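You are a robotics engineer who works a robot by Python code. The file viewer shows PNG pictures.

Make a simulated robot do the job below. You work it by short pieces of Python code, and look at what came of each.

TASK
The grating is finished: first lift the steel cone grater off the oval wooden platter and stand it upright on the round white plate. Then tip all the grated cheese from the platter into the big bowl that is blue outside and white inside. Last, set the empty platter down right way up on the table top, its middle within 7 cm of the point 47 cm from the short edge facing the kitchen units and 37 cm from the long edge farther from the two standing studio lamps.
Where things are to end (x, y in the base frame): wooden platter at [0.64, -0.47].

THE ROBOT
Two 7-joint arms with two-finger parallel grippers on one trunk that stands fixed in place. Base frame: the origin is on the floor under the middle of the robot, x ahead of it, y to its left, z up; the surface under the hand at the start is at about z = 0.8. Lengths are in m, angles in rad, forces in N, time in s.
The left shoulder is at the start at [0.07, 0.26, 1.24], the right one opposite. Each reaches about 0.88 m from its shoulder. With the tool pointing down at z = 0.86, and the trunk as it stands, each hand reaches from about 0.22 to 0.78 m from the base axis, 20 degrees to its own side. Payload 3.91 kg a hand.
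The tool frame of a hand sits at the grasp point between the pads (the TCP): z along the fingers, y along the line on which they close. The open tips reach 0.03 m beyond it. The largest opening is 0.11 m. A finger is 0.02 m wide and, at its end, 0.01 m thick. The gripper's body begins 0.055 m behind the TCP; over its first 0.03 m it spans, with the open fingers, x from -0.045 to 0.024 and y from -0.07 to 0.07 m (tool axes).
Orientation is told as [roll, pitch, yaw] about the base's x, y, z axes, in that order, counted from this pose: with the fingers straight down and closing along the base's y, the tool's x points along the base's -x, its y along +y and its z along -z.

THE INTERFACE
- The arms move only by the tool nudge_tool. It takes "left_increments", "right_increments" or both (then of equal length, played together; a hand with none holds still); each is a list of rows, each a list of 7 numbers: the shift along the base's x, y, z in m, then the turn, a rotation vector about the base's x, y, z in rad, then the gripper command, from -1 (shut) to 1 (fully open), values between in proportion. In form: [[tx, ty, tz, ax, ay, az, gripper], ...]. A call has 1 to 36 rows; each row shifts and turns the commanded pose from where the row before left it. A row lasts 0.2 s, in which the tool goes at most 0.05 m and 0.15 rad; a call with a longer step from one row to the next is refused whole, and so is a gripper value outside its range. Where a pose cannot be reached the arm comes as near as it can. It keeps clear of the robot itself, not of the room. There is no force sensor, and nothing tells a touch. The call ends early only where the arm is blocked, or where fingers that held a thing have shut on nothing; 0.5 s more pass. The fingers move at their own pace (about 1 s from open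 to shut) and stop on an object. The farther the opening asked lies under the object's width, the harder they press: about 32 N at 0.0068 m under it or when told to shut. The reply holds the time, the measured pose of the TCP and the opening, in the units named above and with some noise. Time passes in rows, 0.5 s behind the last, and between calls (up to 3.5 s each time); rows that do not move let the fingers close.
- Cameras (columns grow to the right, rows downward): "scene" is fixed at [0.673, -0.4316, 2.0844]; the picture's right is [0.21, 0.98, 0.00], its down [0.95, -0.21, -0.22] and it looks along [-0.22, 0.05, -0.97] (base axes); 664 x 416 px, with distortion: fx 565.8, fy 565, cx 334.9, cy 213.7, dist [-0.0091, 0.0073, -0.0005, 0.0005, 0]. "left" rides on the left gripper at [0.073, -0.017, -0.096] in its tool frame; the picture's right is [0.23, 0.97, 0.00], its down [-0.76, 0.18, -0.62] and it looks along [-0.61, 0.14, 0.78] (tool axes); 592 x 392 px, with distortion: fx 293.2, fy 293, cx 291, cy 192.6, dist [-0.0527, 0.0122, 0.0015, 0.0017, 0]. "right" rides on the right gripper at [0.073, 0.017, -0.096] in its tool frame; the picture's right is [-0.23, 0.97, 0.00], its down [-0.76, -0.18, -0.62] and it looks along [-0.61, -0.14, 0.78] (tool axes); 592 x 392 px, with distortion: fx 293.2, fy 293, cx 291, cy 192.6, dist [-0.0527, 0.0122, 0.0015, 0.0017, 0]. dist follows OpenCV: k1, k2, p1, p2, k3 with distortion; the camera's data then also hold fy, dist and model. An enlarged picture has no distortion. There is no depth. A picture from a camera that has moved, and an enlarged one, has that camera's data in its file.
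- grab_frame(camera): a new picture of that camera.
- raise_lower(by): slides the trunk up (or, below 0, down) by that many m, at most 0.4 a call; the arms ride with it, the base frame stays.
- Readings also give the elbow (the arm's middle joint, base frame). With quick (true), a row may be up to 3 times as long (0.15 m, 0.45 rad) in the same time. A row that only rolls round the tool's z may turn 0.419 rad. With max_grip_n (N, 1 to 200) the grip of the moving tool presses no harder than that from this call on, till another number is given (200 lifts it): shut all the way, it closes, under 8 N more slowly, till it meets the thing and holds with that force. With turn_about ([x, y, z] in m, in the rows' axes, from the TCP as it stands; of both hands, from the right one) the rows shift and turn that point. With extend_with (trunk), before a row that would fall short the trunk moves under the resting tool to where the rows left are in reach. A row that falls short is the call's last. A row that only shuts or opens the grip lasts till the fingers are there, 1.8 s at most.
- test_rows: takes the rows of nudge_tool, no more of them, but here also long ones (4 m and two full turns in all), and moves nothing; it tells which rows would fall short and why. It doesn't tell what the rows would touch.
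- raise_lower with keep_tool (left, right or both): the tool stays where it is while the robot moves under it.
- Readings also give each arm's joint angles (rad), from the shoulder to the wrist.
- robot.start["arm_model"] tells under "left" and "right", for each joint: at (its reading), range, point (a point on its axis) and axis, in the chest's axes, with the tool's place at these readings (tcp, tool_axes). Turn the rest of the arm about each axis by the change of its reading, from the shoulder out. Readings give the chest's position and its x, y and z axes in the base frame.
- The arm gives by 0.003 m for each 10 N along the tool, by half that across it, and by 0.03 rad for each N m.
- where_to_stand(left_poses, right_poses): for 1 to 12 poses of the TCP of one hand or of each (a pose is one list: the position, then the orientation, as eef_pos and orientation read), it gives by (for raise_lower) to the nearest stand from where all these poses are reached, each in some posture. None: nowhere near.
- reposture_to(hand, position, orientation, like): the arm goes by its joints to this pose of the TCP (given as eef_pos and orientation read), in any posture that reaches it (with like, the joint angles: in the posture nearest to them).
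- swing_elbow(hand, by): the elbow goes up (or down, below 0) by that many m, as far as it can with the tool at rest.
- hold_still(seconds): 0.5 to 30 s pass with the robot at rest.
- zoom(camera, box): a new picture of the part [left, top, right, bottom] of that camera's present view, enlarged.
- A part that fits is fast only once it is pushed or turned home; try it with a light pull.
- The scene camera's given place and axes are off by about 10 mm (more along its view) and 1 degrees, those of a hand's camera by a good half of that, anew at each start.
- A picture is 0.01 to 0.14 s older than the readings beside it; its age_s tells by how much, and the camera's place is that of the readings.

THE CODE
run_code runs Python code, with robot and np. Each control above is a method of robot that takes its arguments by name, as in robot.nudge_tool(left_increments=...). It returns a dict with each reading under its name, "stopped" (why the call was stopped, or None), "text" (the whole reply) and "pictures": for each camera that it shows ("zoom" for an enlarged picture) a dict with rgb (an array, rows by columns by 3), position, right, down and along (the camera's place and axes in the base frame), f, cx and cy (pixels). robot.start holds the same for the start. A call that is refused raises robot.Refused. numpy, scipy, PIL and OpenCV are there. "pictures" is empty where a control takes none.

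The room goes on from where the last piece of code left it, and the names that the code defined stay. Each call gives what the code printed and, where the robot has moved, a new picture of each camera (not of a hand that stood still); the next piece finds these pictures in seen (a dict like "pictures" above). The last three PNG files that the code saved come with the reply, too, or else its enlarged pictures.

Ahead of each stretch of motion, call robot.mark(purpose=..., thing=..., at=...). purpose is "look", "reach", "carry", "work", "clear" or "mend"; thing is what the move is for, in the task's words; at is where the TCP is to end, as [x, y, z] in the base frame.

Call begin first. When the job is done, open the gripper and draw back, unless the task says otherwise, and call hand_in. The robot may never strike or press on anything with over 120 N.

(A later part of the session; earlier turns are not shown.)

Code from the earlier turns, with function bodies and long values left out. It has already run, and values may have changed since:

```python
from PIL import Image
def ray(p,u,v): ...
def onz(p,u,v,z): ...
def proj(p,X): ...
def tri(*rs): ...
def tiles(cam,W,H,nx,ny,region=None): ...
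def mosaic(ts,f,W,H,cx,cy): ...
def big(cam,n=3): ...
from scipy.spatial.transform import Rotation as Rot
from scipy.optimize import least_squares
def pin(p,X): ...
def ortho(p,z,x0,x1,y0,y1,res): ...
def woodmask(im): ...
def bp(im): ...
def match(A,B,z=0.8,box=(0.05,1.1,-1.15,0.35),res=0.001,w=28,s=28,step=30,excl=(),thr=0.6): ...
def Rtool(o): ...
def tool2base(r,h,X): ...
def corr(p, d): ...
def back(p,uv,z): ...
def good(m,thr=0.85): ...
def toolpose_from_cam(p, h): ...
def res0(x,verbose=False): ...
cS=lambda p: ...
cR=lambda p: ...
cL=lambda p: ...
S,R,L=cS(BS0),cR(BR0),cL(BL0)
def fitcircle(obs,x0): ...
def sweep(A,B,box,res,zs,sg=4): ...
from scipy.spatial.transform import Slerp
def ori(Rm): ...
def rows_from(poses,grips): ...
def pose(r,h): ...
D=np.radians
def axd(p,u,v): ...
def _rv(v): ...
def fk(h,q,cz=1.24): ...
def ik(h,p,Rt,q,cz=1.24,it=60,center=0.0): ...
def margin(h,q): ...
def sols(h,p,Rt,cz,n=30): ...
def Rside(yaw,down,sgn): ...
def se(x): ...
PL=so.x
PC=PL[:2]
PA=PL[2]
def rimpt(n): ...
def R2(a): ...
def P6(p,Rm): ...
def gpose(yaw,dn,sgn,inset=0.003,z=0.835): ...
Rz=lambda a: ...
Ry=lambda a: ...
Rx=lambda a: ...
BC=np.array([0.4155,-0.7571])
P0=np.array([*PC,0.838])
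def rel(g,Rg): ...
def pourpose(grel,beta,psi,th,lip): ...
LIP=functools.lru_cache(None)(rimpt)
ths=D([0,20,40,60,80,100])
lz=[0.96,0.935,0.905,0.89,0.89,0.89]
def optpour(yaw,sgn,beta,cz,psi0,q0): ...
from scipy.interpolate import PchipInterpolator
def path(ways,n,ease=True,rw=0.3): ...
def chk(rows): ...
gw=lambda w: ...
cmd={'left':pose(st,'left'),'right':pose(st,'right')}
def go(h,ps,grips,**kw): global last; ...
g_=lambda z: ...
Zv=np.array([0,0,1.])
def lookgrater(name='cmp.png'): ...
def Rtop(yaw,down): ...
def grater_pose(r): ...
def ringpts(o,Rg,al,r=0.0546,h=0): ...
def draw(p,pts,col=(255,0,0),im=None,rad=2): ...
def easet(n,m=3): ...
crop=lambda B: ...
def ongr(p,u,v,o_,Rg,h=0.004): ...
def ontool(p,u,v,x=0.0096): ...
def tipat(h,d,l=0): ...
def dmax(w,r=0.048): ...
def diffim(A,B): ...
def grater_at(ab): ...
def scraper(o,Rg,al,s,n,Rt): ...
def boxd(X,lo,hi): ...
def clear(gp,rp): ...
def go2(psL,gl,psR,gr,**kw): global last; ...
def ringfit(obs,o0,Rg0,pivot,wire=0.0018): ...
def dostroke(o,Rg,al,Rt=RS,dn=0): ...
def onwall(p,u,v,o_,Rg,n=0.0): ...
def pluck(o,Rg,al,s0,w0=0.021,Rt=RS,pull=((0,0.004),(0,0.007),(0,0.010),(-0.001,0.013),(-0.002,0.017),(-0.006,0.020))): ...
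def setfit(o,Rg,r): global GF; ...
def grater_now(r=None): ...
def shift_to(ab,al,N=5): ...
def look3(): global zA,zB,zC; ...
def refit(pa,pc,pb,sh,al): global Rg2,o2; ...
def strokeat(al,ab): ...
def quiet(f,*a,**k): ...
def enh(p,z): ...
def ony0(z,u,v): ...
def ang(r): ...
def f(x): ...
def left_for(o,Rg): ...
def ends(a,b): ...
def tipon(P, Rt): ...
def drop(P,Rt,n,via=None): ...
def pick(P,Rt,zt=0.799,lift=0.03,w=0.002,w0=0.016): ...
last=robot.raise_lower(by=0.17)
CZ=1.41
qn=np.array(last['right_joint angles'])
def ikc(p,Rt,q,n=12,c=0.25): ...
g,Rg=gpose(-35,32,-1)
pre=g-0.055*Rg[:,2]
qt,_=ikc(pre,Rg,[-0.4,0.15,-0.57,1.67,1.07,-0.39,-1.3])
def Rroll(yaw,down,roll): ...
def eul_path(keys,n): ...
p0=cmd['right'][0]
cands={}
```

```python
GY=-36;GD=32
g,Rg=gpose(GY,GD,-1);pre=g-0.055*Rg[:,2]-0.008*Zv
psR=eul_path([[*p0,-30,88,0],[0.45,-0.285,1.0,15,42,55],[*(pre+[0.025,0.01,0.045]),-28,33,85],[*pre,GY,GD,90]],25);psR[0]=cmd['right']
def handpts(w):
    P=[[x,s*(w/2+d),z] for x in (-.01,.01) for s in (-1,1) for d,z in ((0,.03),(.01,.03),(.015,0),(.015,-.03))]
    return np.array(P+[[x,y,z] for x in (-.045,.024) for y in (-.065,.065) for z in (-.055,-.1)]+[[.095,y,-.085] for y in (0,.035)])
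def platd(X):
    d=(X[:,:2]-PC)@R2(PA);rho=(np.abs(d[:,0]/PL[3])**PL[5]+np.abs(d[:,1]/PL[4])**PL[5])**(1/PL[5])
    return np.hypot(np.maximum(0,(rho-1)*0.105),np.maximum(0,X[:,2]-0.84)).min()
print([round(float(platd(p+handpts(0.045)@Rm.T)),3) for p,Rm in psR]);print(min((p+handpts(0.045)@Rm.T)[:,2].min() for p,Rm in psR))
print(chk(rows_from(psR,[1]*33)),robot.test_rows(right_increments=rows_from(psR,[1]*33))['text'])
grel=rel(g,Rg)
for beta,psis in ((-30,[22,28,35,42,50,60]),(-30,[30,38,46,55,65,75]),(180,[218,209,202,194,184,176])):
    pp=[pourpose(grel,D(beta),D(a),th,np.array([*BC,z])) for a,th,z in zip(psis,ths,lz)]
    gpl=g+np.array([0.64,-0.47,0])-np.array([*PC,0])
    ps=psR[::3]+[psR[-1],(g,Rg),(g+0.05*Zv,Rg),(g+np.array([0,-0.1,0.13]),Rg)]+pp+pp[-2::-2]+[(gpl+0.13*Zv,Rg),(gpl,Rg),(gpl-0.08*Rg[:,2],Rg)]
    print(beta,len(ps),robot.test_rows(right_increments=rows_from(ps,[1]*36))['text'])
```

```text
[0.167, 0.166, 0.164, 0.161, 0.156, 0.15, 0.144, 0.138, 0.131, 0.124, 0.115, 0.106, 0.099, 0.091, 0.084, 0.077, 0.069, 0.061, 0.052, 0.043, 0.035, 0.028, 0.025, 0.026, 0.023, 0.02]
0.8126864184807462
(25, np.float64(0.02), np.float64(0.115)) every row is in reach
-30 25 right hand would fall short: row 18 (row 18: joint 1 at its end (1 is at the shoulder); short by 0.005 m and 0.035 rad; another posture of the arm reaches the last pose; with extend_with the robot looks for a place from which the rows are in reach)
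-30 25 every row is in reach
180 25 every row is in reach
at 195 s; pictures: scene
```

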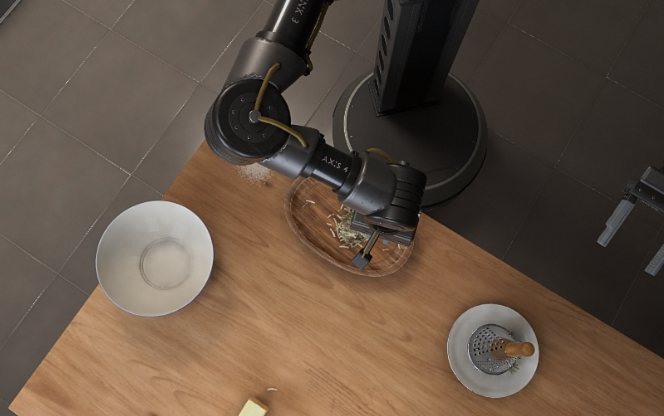

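```python
robot.mark(purpose='reach',thing='oval wooden platter',at=[float(x) for x in g])
r30=go('right',psR,gw(0.042),max_grip_n=200)
zE=robot.zoom(camera='right', box=[150,0,450,250])
```

```text
(25, np.float64(0.02), np.float64(0.115))
time_s: 200.3
left_eef_pos: [0.6263, 0.0414, 1.2595]
left_orientation: [0.01, 1.189, 2.361]
left_grip_width: 0.0694
left_joint angles: [1.567, 0.602, -1.758, 1.915, -0.225, -0.503, -1.426]
left_elbow: [0.3993, 0.4494, 1.4031]
right_eef_pos: [0.2779, -0.2724, 0.8561]
right_orientation: [-1.015, -0.001, 0.943]
right_grip_width: 0.0417
right_joint angles: [-0.454, 0.129, -0.703, 1.765, 1.26, -0.302, -1.379]
right_elbow: [-0.0752, -0.2901, 1.0598]
right joints allow a turn about the tool's z of: [3.142, -1.571]
trunk travel left (down, up): [-0.92, 0.02]
chest position: [-0.0008, -0.001, 1.4102]
chest axes: [[1.0, 0.0, 0.0], [0.0, 1.0, 0.0], [0.0, 0.0, 1.0]]
err [ 0.001  -0.0015 -0.    ] [-0.0008 -0.0028  0.0005]
at 200 s; pictures: scene, right, 400_zoom.png
```

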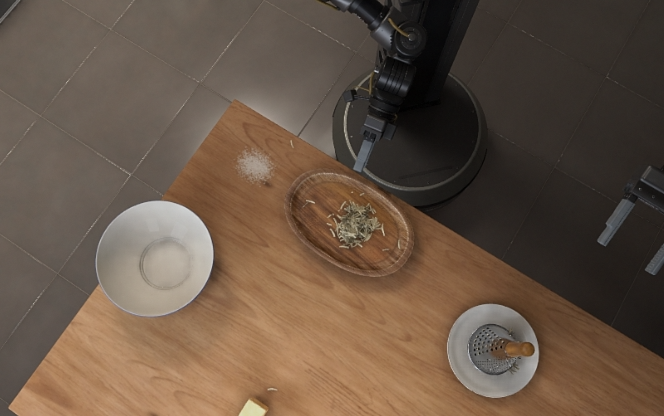

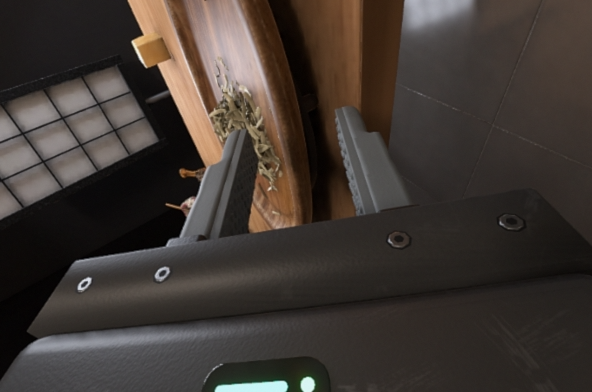

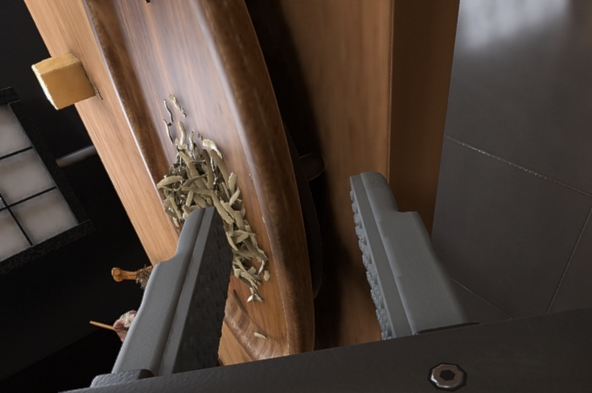

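```python
BE=mosaic(tiles('right',592,392,2,3,(190,0,380,240)),293.2*5,1000,1250,(291-185)*5,202*5)
E=cR(BE);im=(255*(BE['rgb']/255.)**0.45).astype(np.uint8)
def contour(inset,z,ns=np.arange(0,360,3)):
    return np.array([[*(PC+R2(PA)@(LIP(D(n))-inset*np.array([np.cos(D(n)),np.sin(D(n))]))),z] for n in ns])
im2=draw(E,contour(0,0.837),(255,0,0),im.copy());im2=draw(E,contour(0,0.830),(0,255,0),im2);im2=draw(E,contour(0.014,0.838),(0,255,255),im2);im2=draw(E,contour(0.025,0.815),(255,255,0),im2)
im2=draw(E,contour(0,0.837,[GY+180-np.degrees(PA)]),(255,0,255),im2,6)
Image.fromarray(np.hstack([im,im2])).save('e.png')
```

```text
at 200 s; pictures: e.png
```

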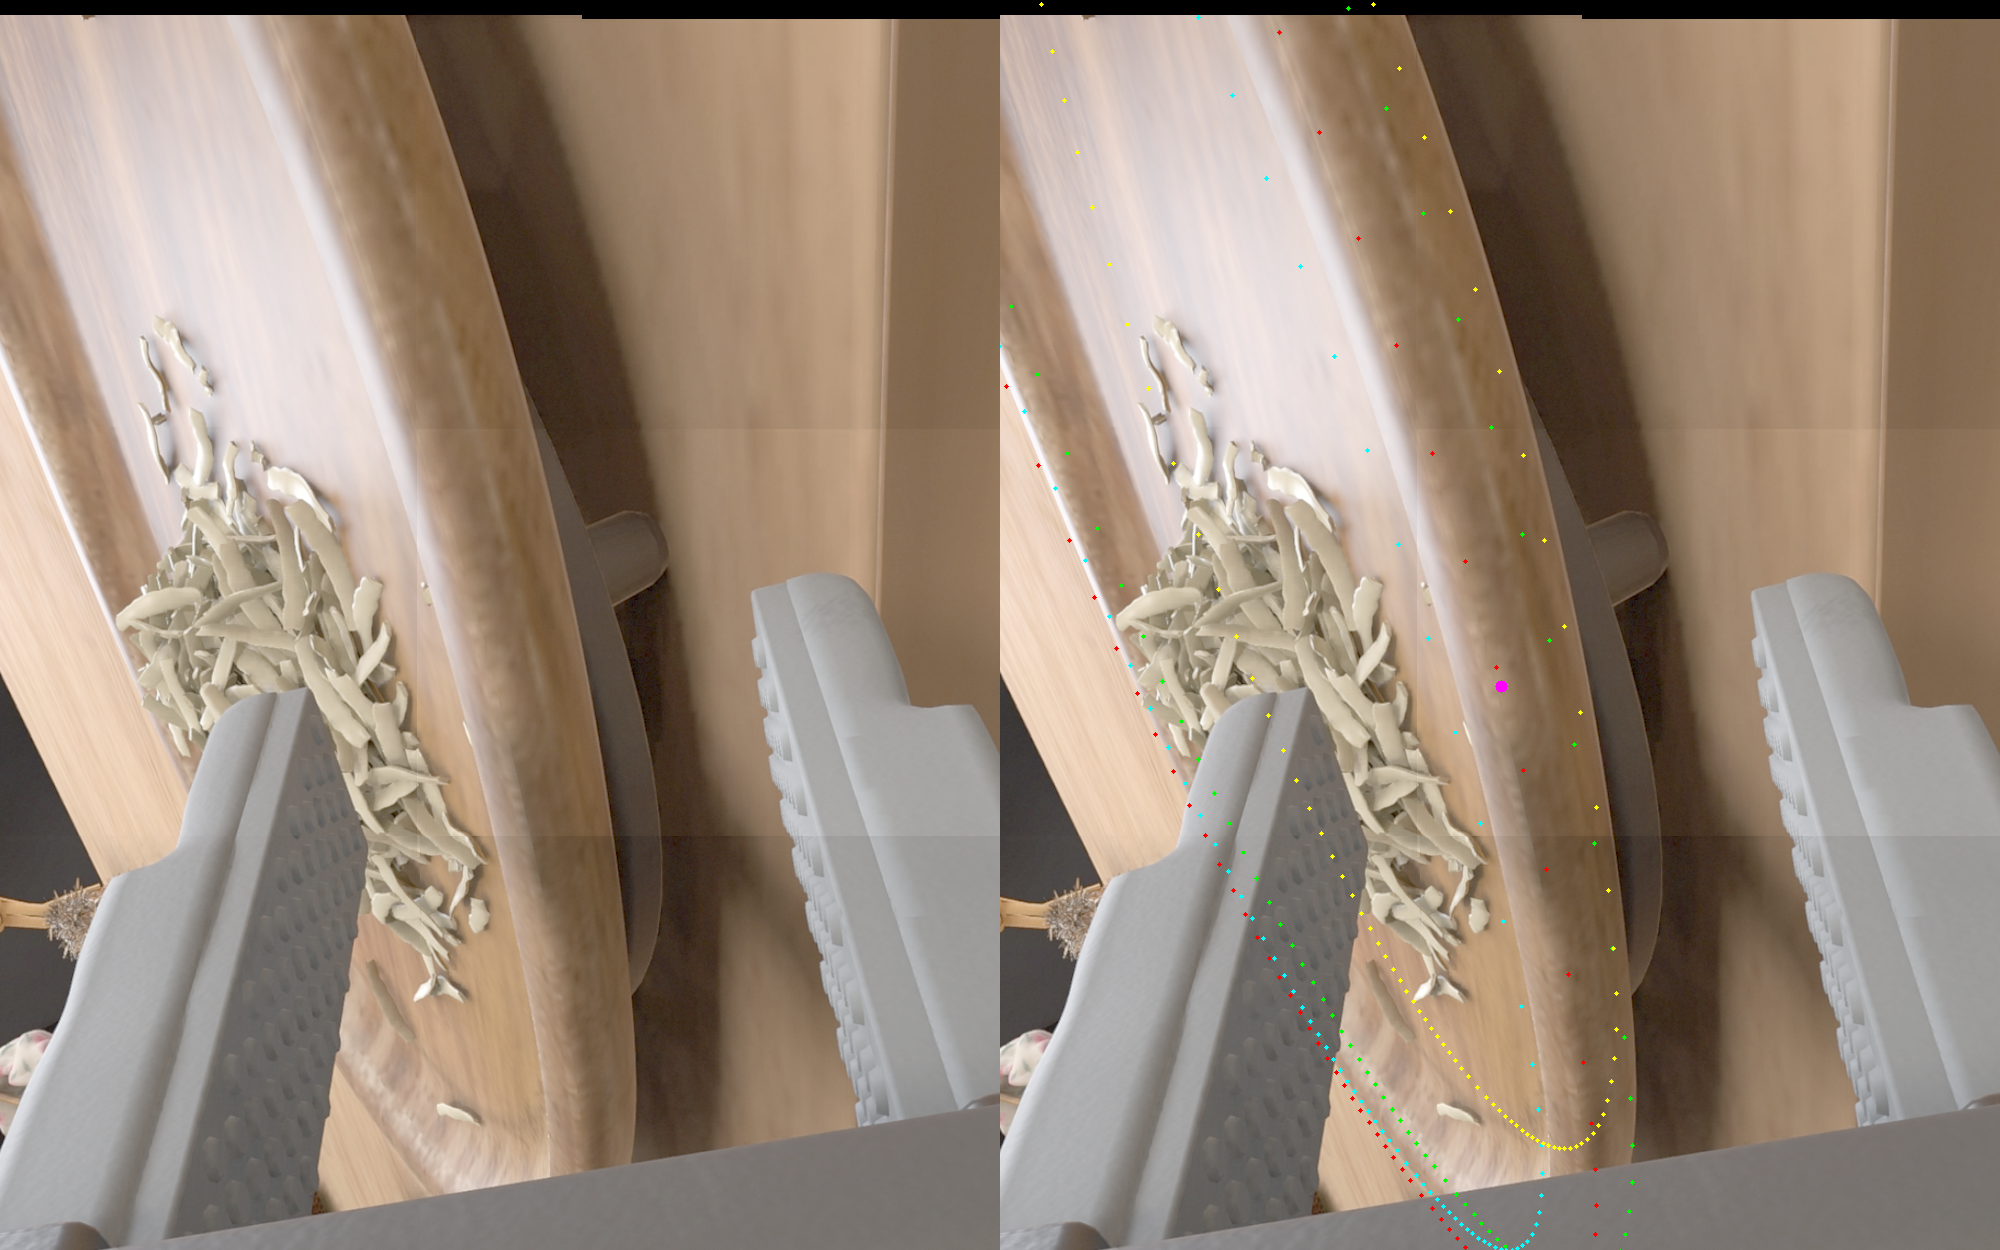

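```python
def insetof(P):
    d=(P[:2]-PC)@R2(PA);ns=np.arange(0,360,1);v_=[(LIP(D(n))-d)@[np.cos(D(n)),np.sin(D(n))] for n in ns];k=int(np.argmin(v_));return round(float(v_[k]),4),int(ns[k]),d.round(4)
print('cam',E['position'])
for uv in [(668,555),(648,515),(657,580)]: P=onz(E,*uv,0.7995);print('foot',P,insetof(P))
print('edge',[ (onz(E,*uv,0.7995)@[-.7071,.7071,0]).round(4) for uv in [(888,100),(881,550)]],[(onz(S,*uv,0.8)@[-.7071,.7071,0]).round(4) for uv in [(1000,475),(1100,537)]])
for z in (0.806,0.809,0.812,0.815): print(z,[insetof(onz(E,*uv,z))[:2] for uv in [(540,420),(588,525),(620,630),(648,750),(661,850),(657,935),(640,985)]])
for z in (0.825,0.828): print('lip low',z,[insetof(onz(E,*uv,z))[:2] for uv in [(408,20),(490,270),(560,530),(600,760),(632,1000),(636,1100)]])
for z in (0.836,0.838): print('lip top',z,[insetof(onz(E,*uv,z))[:2] for uv in [(228,20),(330,280),(410,530),(470,740),(520,950),(548,1120)]])
# grip line against the foot
F=onz(E,660,550,0.7995)
for yaw in (-42,-39,-36,-33,-30):
    g_0,Rg_0=gpose(yaw,GD,-1,inset=0);hd=np.array([np.cos(D(yaw)),np.sin(D(yaw)),0]);lf=np.cross(Zv,hd)
    print(yaw,'foot ahead/left',((F-g_0)@hd).round(3),((F-g_0)@lf).round(3),'middle ahead/left',((P0-g_0)@hd).round(3),((P0-g_0)@lf).round(3))
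```

```text
cam [ 0.1622 -0.2751  0.8967]
foot [ 0.3335 -0.305   0.7995] (0.0221, 97, array([-0.0336,  0.0795]))
foot [ 0.3331 -0.3106  0.7995] (0.0252, 98, array([-0.0379,  0.0758]))
foot [ 0.3391 -0.3036  0.7995] (0.0257, 96, array([-0.0287,  0.0764]))
edge [np.float64(-0.4132), np.float64(-0.4124)] [np.float64(-0.4136), np.float64(-0.4145)]
0.806 [(0.0356, 102), (0.0295, 98), (0.0264, 95), (0.0238, 91), (0.0232, 88), (0.0257, 83), (0.0302, 78)]
0.809 [(0.0299, 102), (0.0241, 99), (0.0213, 96), (0.019, 92), (0.0186, 89), (0.0214, 84), (0.0264, 80)]
0.812 [(0.0242, 103), (0.0186, 100), (0.0161, 96), (0.0141, 92), (0.014, 90), (0.0171, 86), (0.0223, 82)]
0.815 [(0.0184, 103), (0.0132, 100), (0.0108, 97), (0.0091, 93), (0.0093, 90), (0.0126, 87), (0.0181, 83)]
lip low 0.825 [(-0.0002, 116), (0.0003, 109), (0.0011, 102), (0.0038, 95), (0.0051, 87), (0.0058, 81)]
lip low 0.828 [(-0.0061, 116), (-0.0056, 109), (-0.0047, 102), (-0.0017, 95), (0.0002, 88), (0.0015, 83)]
lip top 0.836 [(0.0124, 119), (0.0128, 110), (0.0145, 102), (0.015, 95), (0.015, 89), (0.0146, 79)]
lip top 0.838 [(0.0075, 119), (0.0077, 110), (0.0095, 103), (0.0102, 96), (0.0107, 90), (0.0111, 81)]
-42 foot ahead/left 0.025 -0.02 middle ahead/left 0.104 0.01
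-39 foot ahead/left 0.024 -0.007 middle ahead/left 0.105 0.02
-36 foot ahead/left 0.024 0.005 middle ahead/left 0.106 0.027
-33 foot ahead/left 0.024 0.016 middle ahead/left 0.107 0.034
-30 foot ahead/left 0.026 0.026 middle ahead/left 0.109 0.04
at 200 s; pictures: none, as the robot has not moved
```

```python
sil=np.array([(525,385),(540,420),(565,470),(588,525),(620,630),(648,750),(661,850),(657,935),(640,985)],float)
for z in (0.807,0.809,0.811):
    Pn=back(E,sil,z)[:,:2];s=least_squares(lambda x:np.hypot(*(Pn-x[:2]).T)-x[2],[*PC,0.085]);print(z,s.x,(s.x[:2]-PC)@R2(PA),np.abs(s.fun).max())
    if z==0.809: TV=s.x
for yaw in (-34,-31,-28,-25):
    g_0,_=gpose(yaw,15,-1,inset=0);hd=np.array([np.cos(D(yaw)),np.sin(D(yaw)),0]);lf=np.cross(Zv,hd)
    t=np.arange(0,0.08,0.0005);print(yaw,'room to the stand',[float(t[np.argmax(np.hypot(*((g_0+l*lf+t[:,None]*hd)[:,:2]-TV[:2]).T)<TV[2])]) for l in (0.01,0,-0.01)])
GY=-30;GD=15
g,Rg=gpose(GY,GD,-1,inset=-0.001,z=0.8332);grel=rel(g,Rg);print(g,grel[0])
lz=[0.95,0.925,0.90,0.885,0.885,0.885]
for beta in (-25,-35,-45):
    c,X=optpour(GY,1,beta,CZ,beta+75,np.array([-0.4,0.9,0.6,1.0,-0.8,0,1.9])) if False else (0,None)
    for psis in ([20,28,36,45,55,65],[30,38,46,55,65,75],[40,48,56,65,75,85]):
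        pp=[pourpose(grel,D(beta),D(a),th,np.array([*BC,z])) for a,th,z in zip(psis,ths,lz)]
        gpl=g+np.array([0.64,-0.47,0])-np.array([*PC,0])
        ps=[cmd['right'],(g-0.04*Rg[:,2],Rg),(g,Rg),(g+0.06*Zv,Rg),(g+np.array([0,-0.1,0.12]),Rg)]+pp+pp[-2::-2]+[(gpl+0.13*Zv,Rg),(gpl,Rside(D(GY),D(32),-1))]
        print(beta,psis[0],robot.test_rows(right_increments=rows_from(ps,[1]*36))['text'][:170])
```

```text
0.807 [ 0.4235 -0.3422  0.0929] [ 0.0028 -0.0108] 0.0007679872326743775
0.809 [ 0.4177 -0.3407  0.0908] [-0.0002 -0.0056] 0.0007508616333988111
0.811 [ 0.4118 -0.3392  0.0888] [-0.0032 -0.0004] 0.00073373502144497
-34 room to the stand [0.024, 0.027, 0.031]
-31 room to the stand [0.0275, 0.031, 0.036000000000000004]
-28 room to the stand [0.031, 0.035, 0.041]
-25 room to the stand [0.0345, 0.0395, 0.046]
[ 0.2985 -0.3158  0.8332] [-0.0658  0.0969 -0.0048]
-25 20 every row is in reach
-25 30 every row is in reach
-25 40 right hand would fall short: row 5, 6, 13, 14 (row 5: the arm is stretched; short by 0.047 m and 0.035 rad; another posture of the arm reaches the last pose; with extend_
-35 20 every row is in reach
-35 30 right hand would fall short: row 5, 6, 13 (row 5: the arm is stretched; short by 0.036 m and 0.035 rad; another posture of the arm reaches the last pose; with extend_with
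-35 40 right hand would fall short: row 5, 6, 7, 12, 13, 14 (row 5: the arm is stretched; short by 0.092 m and 0.105 rad; another posture of the arm reaches the last pose; with 
-45 20 right hand would fall short: row 5, 6, 13 (row 5: the arm is stretched; short by 0.024 m and 0.017 rad; another posture of the arm reaches the last pose; with extend_with
-45 30 right hand would fall short: row 5, 6, 7, 12, 13, 14 (row 5: the arm is stretched; short by 0.08 m and 0.087 rad; another posture of the arm reaches the last pose; with e
-45 40 right hand would fall short: row 5, 6, 7, 8, 12, 13, 14 (row 5: the arm is stretched; short by 0.129 m and 0.157 rad; another posture of the arm reaches the last pose; wi
at 200 s; pictures: scene
```

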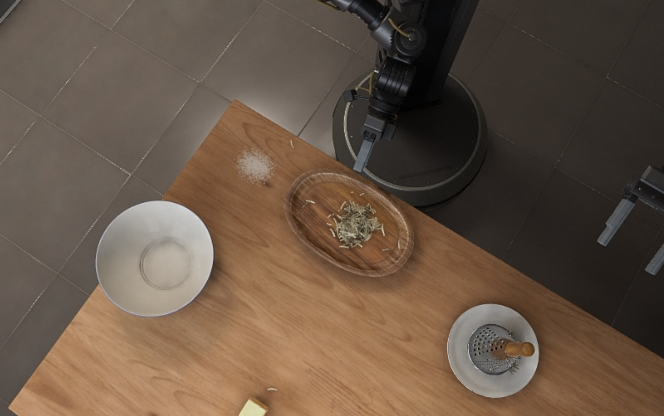

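```python
off=np.array([-0.001,0.0012,0])
r31=go('right',path([cmd['right'],(g+off-0.036*Rg[:,2]-0.002*Zv,Rg)],6),gw(0.030))
BE=mosaic(tiles('right',592,392,2,3,(190,0,380,240)),293.2*5,1000,1250,(291-185)*5,202*5)
E=cR(BE);im=(255*(BE['rgb']/255.)**0.45).astype(np.uint8)
im2=draw(E,contour(0,0.837),(255,0,0),im.copy());im2=draw(E,contour(0.002,0.826),(0,255,0),im2);im2=draw(E,contour(0.025,0.818),(255,255,0),im2)
for z in (0.809,0.818): im2=draw(E,[[TV[0]+TV[2]*np.cos(a),TV[1]+TV[2]*np.sin(a),z] for a in D(np.arange(110,270,3))],(0,128,255),im2)
im2=draw(E,g+np.array([[x,y,.03] for x in (-.01,.01) for y in (-.013,.013,.023)])@Rg.T,(255,0,255),im2,5)
Image.fromarray(np.hstack([im,im2])).save('e.png')
```

```text
(6, np.float64(0.008), np.float64(0.079))
time_s: 202.0
left_eef_pos: [0.6265, 0.0415, 1.2594]
left_orientation: [0.01, 1.189, 2.363]
left_grip_width: 0.0694
left_joint angles: [1.567, 0.602, -1.758, 1.915, -0.225, -0.503, -1.426]
left_elbow: [0.3993, 0.4494, 1.4031]
right_eef_pos: [0.2683, -0.2971, 0.8404]
right_orientation: [-1.315, -0.005, 1.044]
right_grip_width: 0.0301
right_joint angles: [-0.475, 0.143, -0.654, 1.477, 1.194, 0.12, -1.119]
right_elbow: [-0.0788, -0.296, 1.061]
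right joints allow a turn about the tool's z of: [2.967, -1.92]
trunk travel left (down, up): [-0.92, 0.02]
chest position: [-0.0006, -0.0009, 1.4102]
chest axes: [[1.0, 0.0, -0.0001], [0.0, 1.0, 0.0], [0.0001, 0.0, 1.0]]
err [ 0.0009  0.0001 -0.0001] [ 0.0013 -0.0077 -0.0032]
at 202 s; pictures: scene, right, e.png
```

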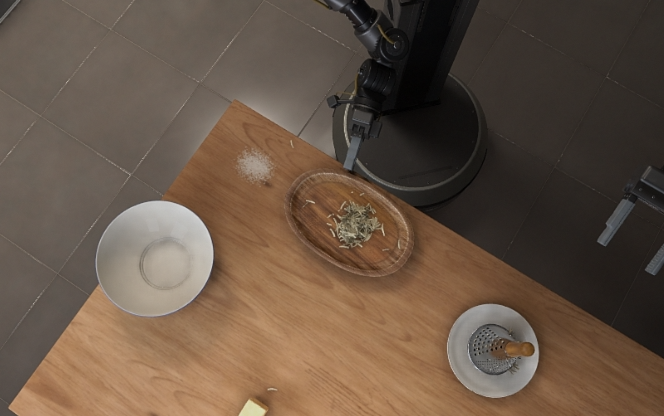

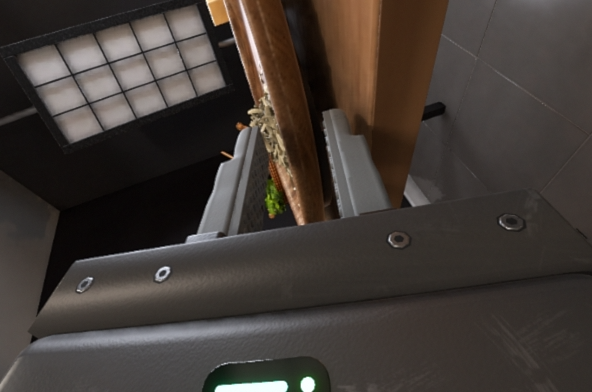

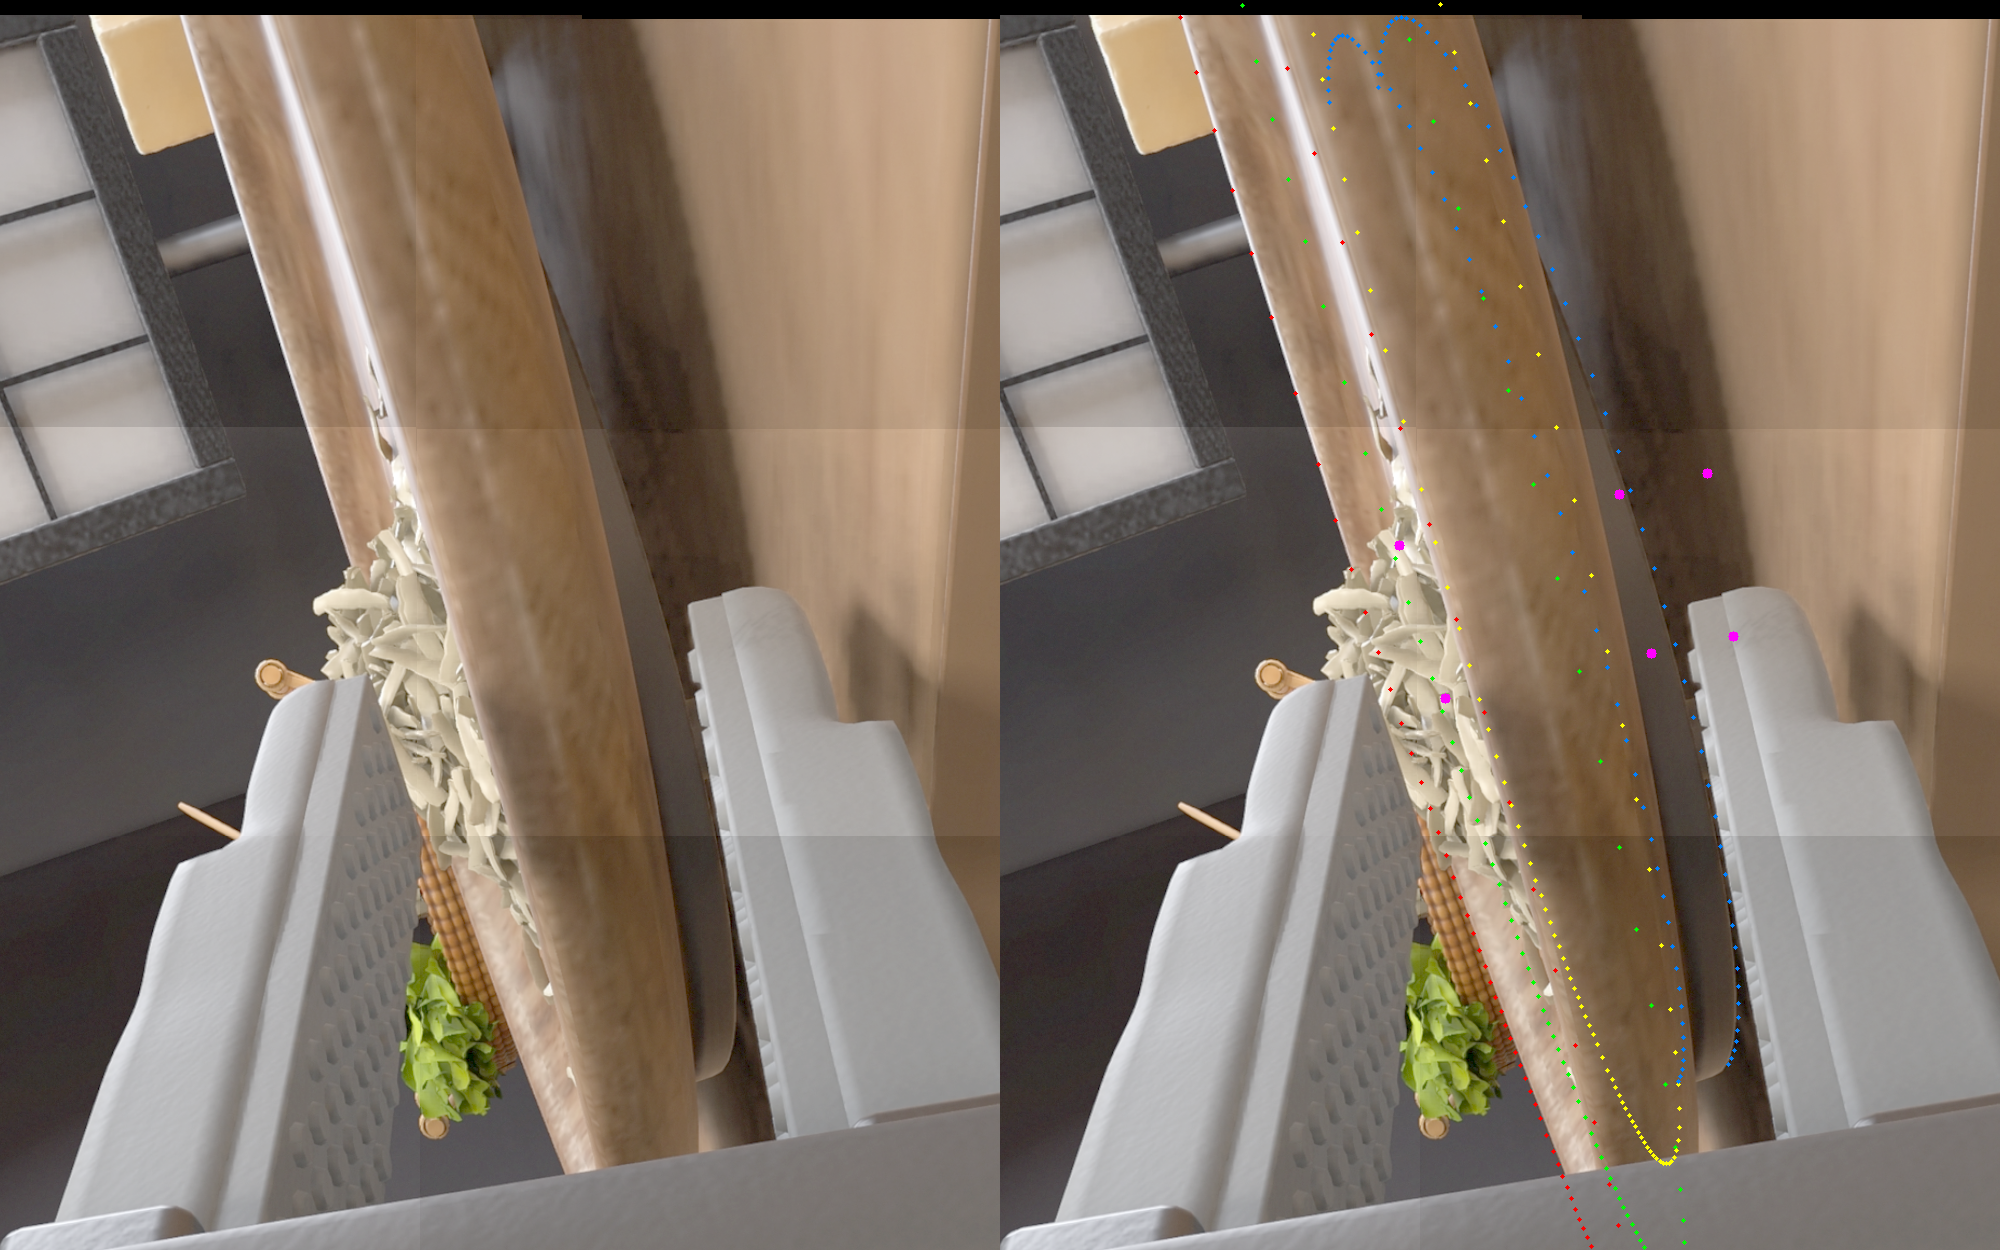

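```python
print(E['position'])
for z in (0.822,0.820,0.818,0.816): print('low',z,[insetof(onz(E,*uv,z))[:2] for uv in [(474,20),(541,260),(598,530),(640,740),(675,900),(696,1050)]])
for z in (0.834,0.832,0.830): print('edge line',z,[insetof(onz(E,*uv,z))[:2] for uv in [(365,80),(430,300),(505,570),(570,800),(620,1000)]])
for z in (0.837,0.836,0.835): print('top',z,[insetof(onz(E,*uv,z))[:2] for uv in [(255,20),(340,270),(425,520),(480,720),(530,880),(580,1080)]])
for z in (0.809,0.811): print(z,np.hypot(*(back(E,np.array([(560,310),(620,470),(680,670),(720,860),(737,980)],float),z)[:,:2]-TV[:2]).T))
print('edge',[ (onz(E,*uv,0.7995)@[-.7071,.7071,0]).round(4) for uv in [(985,100),(940,700)]])
```

```text
[ 0.1458 -0.3082  0.8506]
low 0.822 [(-0.0068, 125), (-0.0076, 117), (-0.0037, 110), (-0.0016, 103), (-0.0035, 98), (-0.0018, 92)]
low 0.82 [(0.0026, 126), (0.0019, 118), (0.006, 109), (0.0076, 101), (0.0049, 96), (0.0058, 90)]
low 0.818 [(0.0119, 128), (0.0115, 118), (0.0156, 108), (0.0167, 100), (0.0131, 94), (0.013, 88)]
low 0.816 [(0.0211, 129), (0.0211, 118), (0.0251, 107), (0.0256, 98), (0.0211, 92), (0.0199, 86)]
edge line 0.834 [(-0.0219, 123), (-0.0219, 117), (-0.0211, 111), (-0.0234, 105), (-0.0236, 99)]
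edge line 0.832 [(-0.0074, 124), (-0.0071, 117), (-0.0066, 110), (-0.0097, 103), (-0.0111, 97)]
edge line 0.83 [(0.007, 126), (0.0076, 117), (0.0079, 108), (0.0036, 101), (0.0007, 94)]
top 0.837 [(0.0146, 131), (0.0105, 120), (0.0022, 111), (0.0061, 104), (0.0008, 99), (0.0037, 91)]
top 0.836 [(0.0255, 135), (0.0219, 120), (0.0129, 110), (0.0165, 102), (0.0102, 97), (0.0119, 89)]
top 0.835 [(0.036, 140), (0.0332, 121), (0.0235, 109), (0.0267, 101), (0.0193, 95), (0.0196, 87)]
0.809 [0.0872 0.0889 0.0901 0.0894 0.0907]
0.811 [0.0954 0.0977 0.0988 0.0971 0.0966]
edge [np.float64(-0.4111), np.float64(-0.4107)]
at 202 s; pictures: none, as the robot has not moved
```

```python
GD=14
g,Rg=gpose(GY,GD,-1,inset=-0.0015,z=0.8318)
ps=path([cmd['right'],(g+off,Rg)],6);ps.append(ps[-1])
r32=go('right',ps,[gw(0.025)]*6+[-1])
zG0=robot.zoom(camera='right', box=[150,0,450,250])
if 0.011<r32['right_grip_width']<0.021:
    robot.mark(purpose='carry',thing='oval wooden platter with the grated cheese',at=[0.19,-0.84,0.945])
    r33=go('right',[(g+off+z*Zv,Rg) for z in (0,0.002,0.007,0.014,0.023,0.032,0.038,0.04)],-1)
zG1=robot.zoom(camera='right', box=[150,0,450,250]);zs=robot.zoom(camera='scene', box=[270,140,430,290])
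```

```text
(7, np.float64(0.009), np.float64(0.004))
time_s: 204.3
left_eef_pos: [0.6263, 0.0414, 1.2594]
left_orientation: [0.01, 1.189, 2.361]
left_grip_width: 0.0694
left_joint angles: [1.567, 0.602, -1.758, 1.915, -0.225, -0.503, -1.426]
left_elbow: [0.3993, 0.4494, 1.4031]
right_eef_pos: [0.2961, -0.3147, 0.83]
right_orientation: [-1.326, 0.002, 1.042]
right_grip_width: 0.0179
right_joint angles: [-0.41, 0.154, -0.62, 1.419, 1.154, 0.096, -1.094]
right_elbow: [-0.0571, -0.3002, 1.0541]
right joints allow a turn about the tool's z of: [3.142, -1.92]
trunk travel left (down, up): [-0.92, 0.02]
chest position: [-0.0008, -0.0009, 1.4102]
chest axes: [[1.0, -0.0001, 0.0], [0.0001, 1.0, 0.0], [0.0, 0.0, 1.0]]
err [-0.001  -0.0004 -0.0018] [-0.0015  0.0014 -0.0052]
(7, np.float64(0.009), np.float64(0.0))
time_s: 206.1
left_eef_pos: [0.6268, 0.0412, 1.2592]
left_orientation: [0.012, 1.187, 2.363]
left_grip_width: 0.0694
left_joint angles: [1.567, 0.602, -1.758, 1.915, -0.225, -0.503, -1.426]
left_elbow: [0.3993, 0.4494, 1.4031]
right_eef_pos: [0.297, -0.3143, 0.8715]
right_orientation: [-1.327, 0.002, 1.042]
right_grip_width: 0.0179
right_joint angles: [-0.459, 0.199, -0.644, 1.623, 1.176, 0.035, -1.218]
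right_elbow: [-0.0743, -0.3167, 1.0623]
right joints allow a turn about the tool's z of: [3.84, -1.745]
trunk travel left (down, up): [-0.92, 0.02]
chest position: [-0.0003, -0.0012, 1.4102]
chest axes: [[1.0, 0.0, -0.0004], [0.0, 1.0, 0.0002], [0.0004, -0.0002, 1.0]]
err [-0.0001  0.     -0.0003] [-0.002   0.0005 -0.0052]
at 206 s; pictures: scene, right, 427_zoom.png, 429_zoom.png, 430_zoom.png
```

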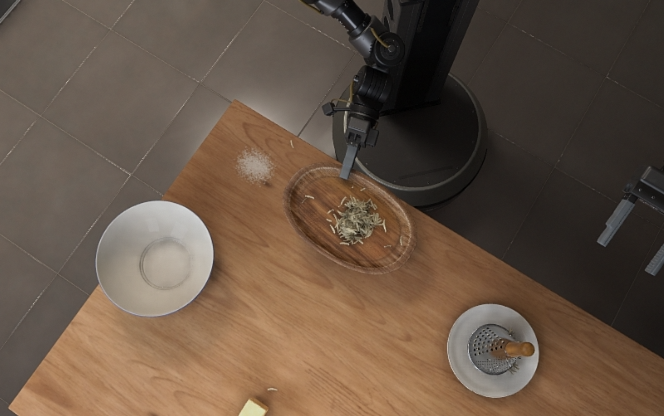

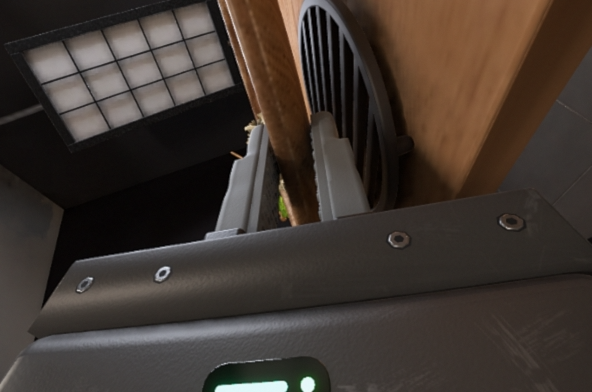

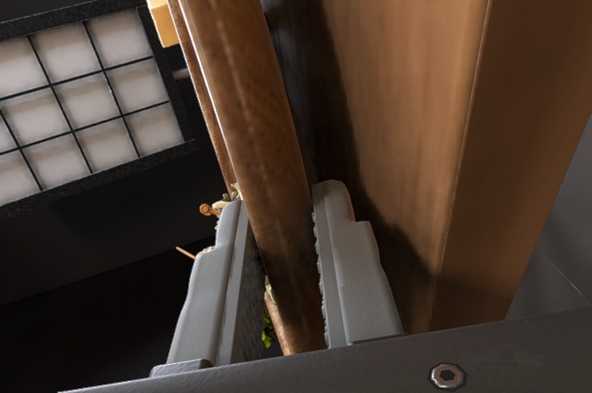

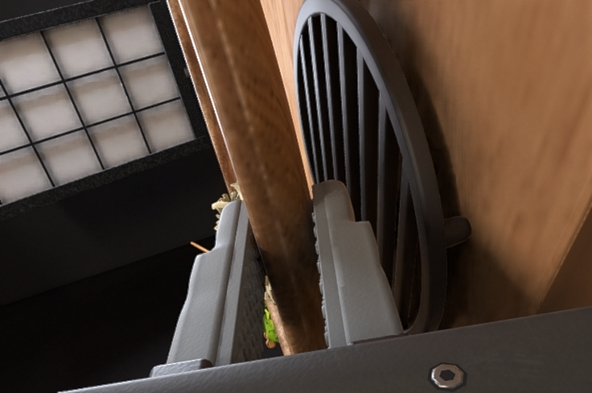

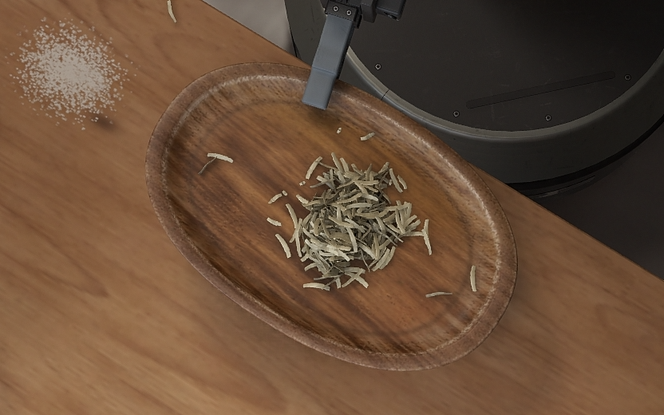

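```python
NS=np.arange(0,360,1.0);OUT=np.array([LIP(D(n)) for n in NS]);NRM=np.stack([np.cos(D(NS)),np.sin(D(NS))],1)
def cloc(inset,z): return np.c_[OUT-inset*NRM,np.full(len(NS),z-0.838)]
def polyd(Q,uv):
    A,B=Q,np.roll(Q,-1,0);d=B-A;t=np.clip(((uv-A)*d).sum(1)/((d*d).sum(1)+1e-12),0,1);e=A+t[:,None]*d-uv;k=np.argmin((e*e).sum(1))
    return np.sign(d[k,0]*e[k,1]-d[k,1]*e[k,0])*np.linalg.norm(e[k])
def platfit(obs,o0,Rp0):
    def mk(x): return o0+x[:3],Rp0@_rv(x[3:6])
    def f(x):
        o,Rp=mk(x);out=[]
        for p,C,sel,U_ in obs:
            Q=pin(p,o+C[sel]@Rp.T);Q=np.vstack([Q,Q[::-1][1:-1]*0+1e6]) if len(Q)<360 else Q
            out+=[polyd(Q,np.array(uv,float)) for uv in U_]
        return np.r_[out,x[:3]/0.005,x[3:]/0.08]
    s=least_squares(f,np.zeros(6),x_scale=0.01);print(s.x,s.fun.round(1));return mk(s.x)
pR,RR_=pose(last,'right');gr0=rel(*pose(r32,'right'));Rp=RR_@gr0[1].T;op=pR-Rp@gr0[0]
ZS=cS(zs['pictures']['zoom']);ZG=cR(zG1['pictures']['zoom'])
op2,Rp2=platfit([(ZS,cloc(-0.0007,0.832),slice(None),[(255,62),(200,80),(165,110),(146,165),(160,215),(195,265),(245,308),(310,343),(390,370),(450,365),(495,330),(516,280),(510,225),(480,175),(440,135),(390,103)]),
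  (ZG,cloc(0.008,0.837),slice(200,340),[(166,0),(195,85),(222,175)]),(ZG,cloc(0,0.831),slice(95,160),[(213,5),(238,95),(260,180),(280,240)])],op,Rp)
print(op2,Rp2[:,2],np.degrees(np.arctan2(Rp2[1,0],Rp2[0,0])))
im=draw(ZG,op2+cloc(0.008,0.837)[::2]@Rp2.T,rad=1);im=draw(ZG,op+cloc(0.008,0.837)[::2]@Rp.T,(0,255,0),im,1);Image.fromarray(im).resize((1184,786)).save('g.png')
```

```text
[-0.0024  0.0009 -0.0005  0.0029 -0.0078 -0.0215] [ 1.1  3.8  1.1 -1.2  0.8  2.   2.7  5.4  0.4 -1.3  1.6  2.4  1.1  1.5
  1.1  2.8 -0.8  1.4 -0.2 -1.7  0.3  2.8 -0.5 -0.5  0.2 -0.1  0.  -0.1
 -0.3]
[ 0.4123 -0.3353  0.8792] [-0.0043 -0.0071  1.    ] 44.324762246280116
at 206 s; pictures: g.png
```

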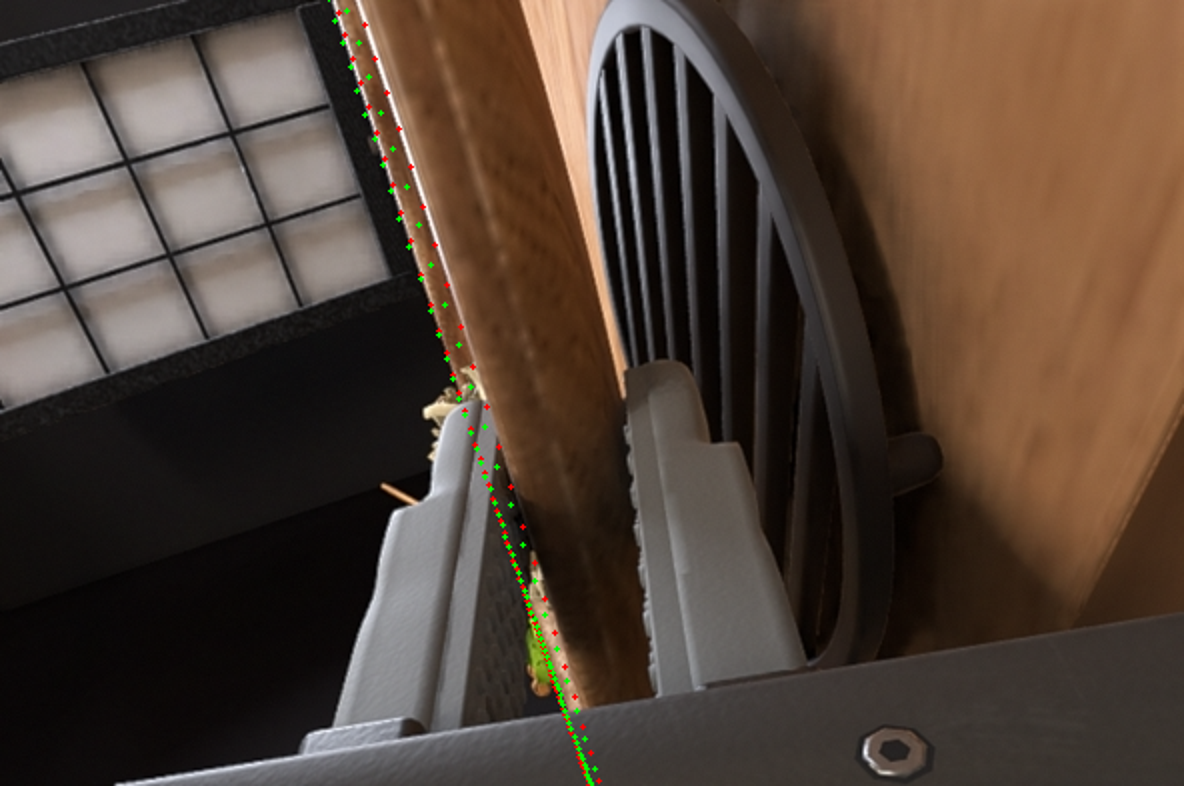

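```python
pc_,Rc_=cmd['right'];grel=(Rp2.T@(pc_-op2),Rp2.T@Rc_)
BETA=D(-22)
def platpose(psi,th,fwd,z,lat=0.008):
    Rp=Rz(D(psi))@Ry(D(th))@Rz(-BETA);lip=np.array([*(BC+R2(D(psi))@[fwd,lat]),z]);return lip-Rp@np.array([*LIP(BETA),0]),Rp
hand_of=lambda P:(P[0]+P[1]@grel[0],P[1]@grel[1])
PP=np.vstack([cloc(0,0.831)[::3],cloc(0.008,0.822)[::3],cloc(0.008,0.837)[::3]]+[cloc(0.02,0.817)[::3]*[k,k,1] for k in np.arange(1,0.1,-0.07)])
bowlP=np.array([[BC[0]+r*np.cos(a),BC[1]+r*np.sin(a),z] for r,z in ((0.124,0.901),(0.12,0.901),(0.115,0.88),(0.106,0.86),(0.093,0.84),(0.073,0.82),(0.05,0.81)) for a in D(np.arange(0,360,3))])
from scipy.spatial import cKDTree
bt=cKDTree(bowlP)
HP=np.array([[x,y,z] for x in (-.045,0,.024) for y in (-.06,0,.06) for z in (-.055,-.1,-.19)]+[[x,y,z] for x in (-.01,.01) for y in (-.024,.024) for z in (.03,0,-.03)]+[[.095,.03,-.09]])
def cl(P):
    p,Rm=hand_of(P);return round(float(bt.query(P[0]+PP@P[1].T)[0].min()),3),round(float(bt.query(p+HP@Rm.T)[0].min()),3)
KT=np.array([[0,22,0.06,0.955],[10,23,0.035,0.940],[20,26,0.015,0.922],[30,30,0.005,0.905],[45,36,0.003,0.885],[60,42,0.0,0.878],[80,51,-0.005,0.878],[100,60,-0.01,0.880],[112,64,-0.012,0.882]])
fT=PchipInterpolator(KT[:,0],KT[:,1:])
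def tiltpose(th): a=fT(th);return platpose(a[0],th,a[1],a[2])
T0=tiltpose(0);midR=Slerp([0,1],Rot.from_matrix([Rp2,T0[1]]))([0.25]).as_matrix()[0]
ways=[(op2,Rp2),(op2+(T0[0]-op2)*[0.25,0.25,0]+0.068*Zv,midR),T0]+[tiltpose(t) for t in (10,20,30,40,50)]
tk=np.array([0,1.3,3.4,4.1,4.8,5.6,6.4,7.2])
Pk=np.array([w[0] for w in ways]);from scipy.interpolate import CubicHermiteSpline
dP=PchipInterpolator(tk,Pk).derivative()(tk);dP[0]=0
tt=np.linspace(0,7.2,37);pl1=list(zip(CubicHermiteSpline(tk,Pk,dP)(tt),Slerp(tk,Rot.from_matrix([w[1] for w in ways]))(tt).as_matrix()))
ps1=[hand_of(P) for P in pl1];pl2=[tiltpose(t) for t in np.linspace(50,100,19)];ps2=[hand_of(P) for P in pl2]
q=np.array(last['right_joint angles'])
for i,(P,h_) in enumerate(zip(pl1+pl2[1:],ps1+ps2[1:])):
    q,e=ik('right',*h_,q,CZ,center=0.05)
    if i%2==0: print(i,P[0].round(3),h_[0].round(3),cl(P),q.round(2))
print(chk(rows_from(ps1,[-1]*40)),chk(rows_from(ps2,[-1]*40)),robot.test_rows(right_increments=rows_from(ps1[::2]+ps2[1:],[-1]*40))['text'])
```

```text
0 [ 0.412 -0.335  0.879] [ 0.297 -0.314  0.872] (0.168, 0.303) [-0.47  0.19 -0.62  1.63  1.15  0.04 -1.22]
2 [ 0.41  -0.352  0.894] [ 0.294 -0.331  0.887] (0.15, 0.287) [-0.5   0.22 -0.58  1.71  1.12  0.02 -1.25]
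4 [ 0.403 -0.393  0.923] [ 0.288 -0.372  0.916] (0.111, 0.251) [-0.57  0.31 -0.52  1.85  1.08 -0.04 -1.26]
6 [ 0.395 -0.442  0.945] [ 0.28  -0.421  0.938] (0.073, 0.212) [-0.64  0.42 -0.43  1.93  1.04 -0.1  -1.21]
8 [ 0.387 -0.499  0.949] [ 0.272 -0.477  0.942] (0.037, 0.166) [-0.7   0.52 -0.34  1.9   0.99 -0.12 -1.06]
10 [ 0.377 -0.579  0.95 ] [ 0.262 -0.558  0.943] (0.028, 0.103) [-0.77  0.65 -0.22  1.79  0.91 -0.11 -0.82]
12 [ 0.366 -0.668  0.951] [ 0.251 -0.646  0.944] (0.029, 0.052) [-0.82  0.76 -0.1   1.61  0.83 -0.04 -0.56]
14 [ 0.354 -0.747  0.952] [ 0.239 -0.726  0.945] (0.03, 0.033) [-0.81  0.82 -0.02  1.38  0.74  0.08 -0.36]
16 [ 0.342 -0.8    0.954] [ 0.227 -0.778  0.947] (0.032, 0.044) [-0.77  0.85  0.02  1.18  0.68  0.21 -0.25]
18 [ 0.33  -0.815  0.957] [ 0.215 -0.794  0.955] (0.034, 0.062) [-0.82  0.88  0.05  1.18  0.66  0.2  -0.25]
20 [ 0.319 -0.82   0.965] [ 0.203 -0.8    0.973] (0.037, 0.083) [-0.96  0.94  0.1   1.27  0.65  0.12 -0.27]
22 [ 0.312 -0.826  0.97 ] [ 0.197 -0.808  0.988] (0.036, 0.099) [-1.08  1.    0.15  1.32  0.62  0.07 -0.3 ]
24 [ 0.308 -0.832  0.974] [ 0.195 -0.817  1.002] (0.033, 0.112) [-1.15  0.97  0.34  1.37  0.45  0.07 -0.43]
26 [ 0.31  -0.836  0.978] [ 0.199 -0.824  1.013] (0.031, 0.12) [-1.15  0.91  0.53  1.41  0.22  0.08 -0.61]
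28 [ 0.315 -0.839  0.982] [ 0.206 -0.828  1.025] (0.029, 0.126) [-1.15  0.9   0.64  1.44  0.06  0.04 -0.72]
30 [ 0.323 -0.838  0.985] [ 0.217 -0.83   1.036] (0.028, 0.129) [-1.13  0.89  0.74  1.48 -0.07 -0.02 -0.83]
32 [ 0.332 -0.838  0.989] [ 0.231 -0.83   1.047] (0.028, 0.132) [-1.1   0.89  0.81  1.51 -0.2  -0.09 -0.94]
34 [ 0.342 -0.836  0.993] [ 0.244 -0.828  1.058] (0.029, 0.136) [-1.05  0.89  0.88  1.54 -0.33 -0.17 -1.04]
36 [ 0.352 -0.832  0.999] [ 0.259 -0.825  1.07 ] (0.031, 0.143) [-0.98  0.89  0.93  1.58 -0.45 -0.27 -1.13]
38 [ 0.363 -0.828  1.005] [ 0.275 -0.819  1.083] (0.033, 0.151) [-0.92  0.89  0.97  1.62 -0.55 -0.38 -1.22]
40 [ 0.374 -0.822  1.012] [ 0.292 -0.812  1.095] (0.035, 0.162) [-0.85  0.91  0.98  1.66 -0.64 -0.48 -1.29]
42 [ 0.386 -0.815  1.019] [ 0.309 -0.803  1.107] (0.037, 0.174) [-0.78  0.92  0.97  1.7  -0.71 -0.58 -1.35]
44 [ 0.397 -0.807  1.024] [ 0.325 -0.792  1.116] (0.039, 0.185) [-0.72  0.94  0.95  1.74 -0.76 -0.68 -1.41]
46 [ 0.407 -0.798  1.028] [ 0.341 -0.779  1.123] (0.041, 0.196) [-0.67  0.96  0.9   1.78 -0.78 -0.77 -1.46]
48 [ 0.417 -0.788  1.03 ] [ 0.356 -0.764  1.128] (0.042, 0.206) [-0.63  0.97  0.85  1.83 -0.79 -0.86 -1.52]
50 [ 0.426 -0.777  1.032] [ 0.369 -0.748  1.13 ] (0.043, 0.216) [-0.59  0.99  0.78  1.88 -0.76 -0.94 -1.59]
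52 [ 0.434 -0.765  1.032] [ 0.381 -0.731  1.131] (0.044, 0.212) [-0.57  1.01  0.69  1.92 -0.7  -1.03 -1.67]
54 [ 0.441 -0.753  1.031] [ 0.392 -0.712  1.129] (0.045, 0.204) [-0.57  1.04  0.58  1.97 -0.56 -1.11 -1.77]
(36, np.float64(0.045), np.float64(0.052)) (18, np.float64(0.011), np.float64(0.054)) every row is in reach
at 206 s; pictures: scene
```

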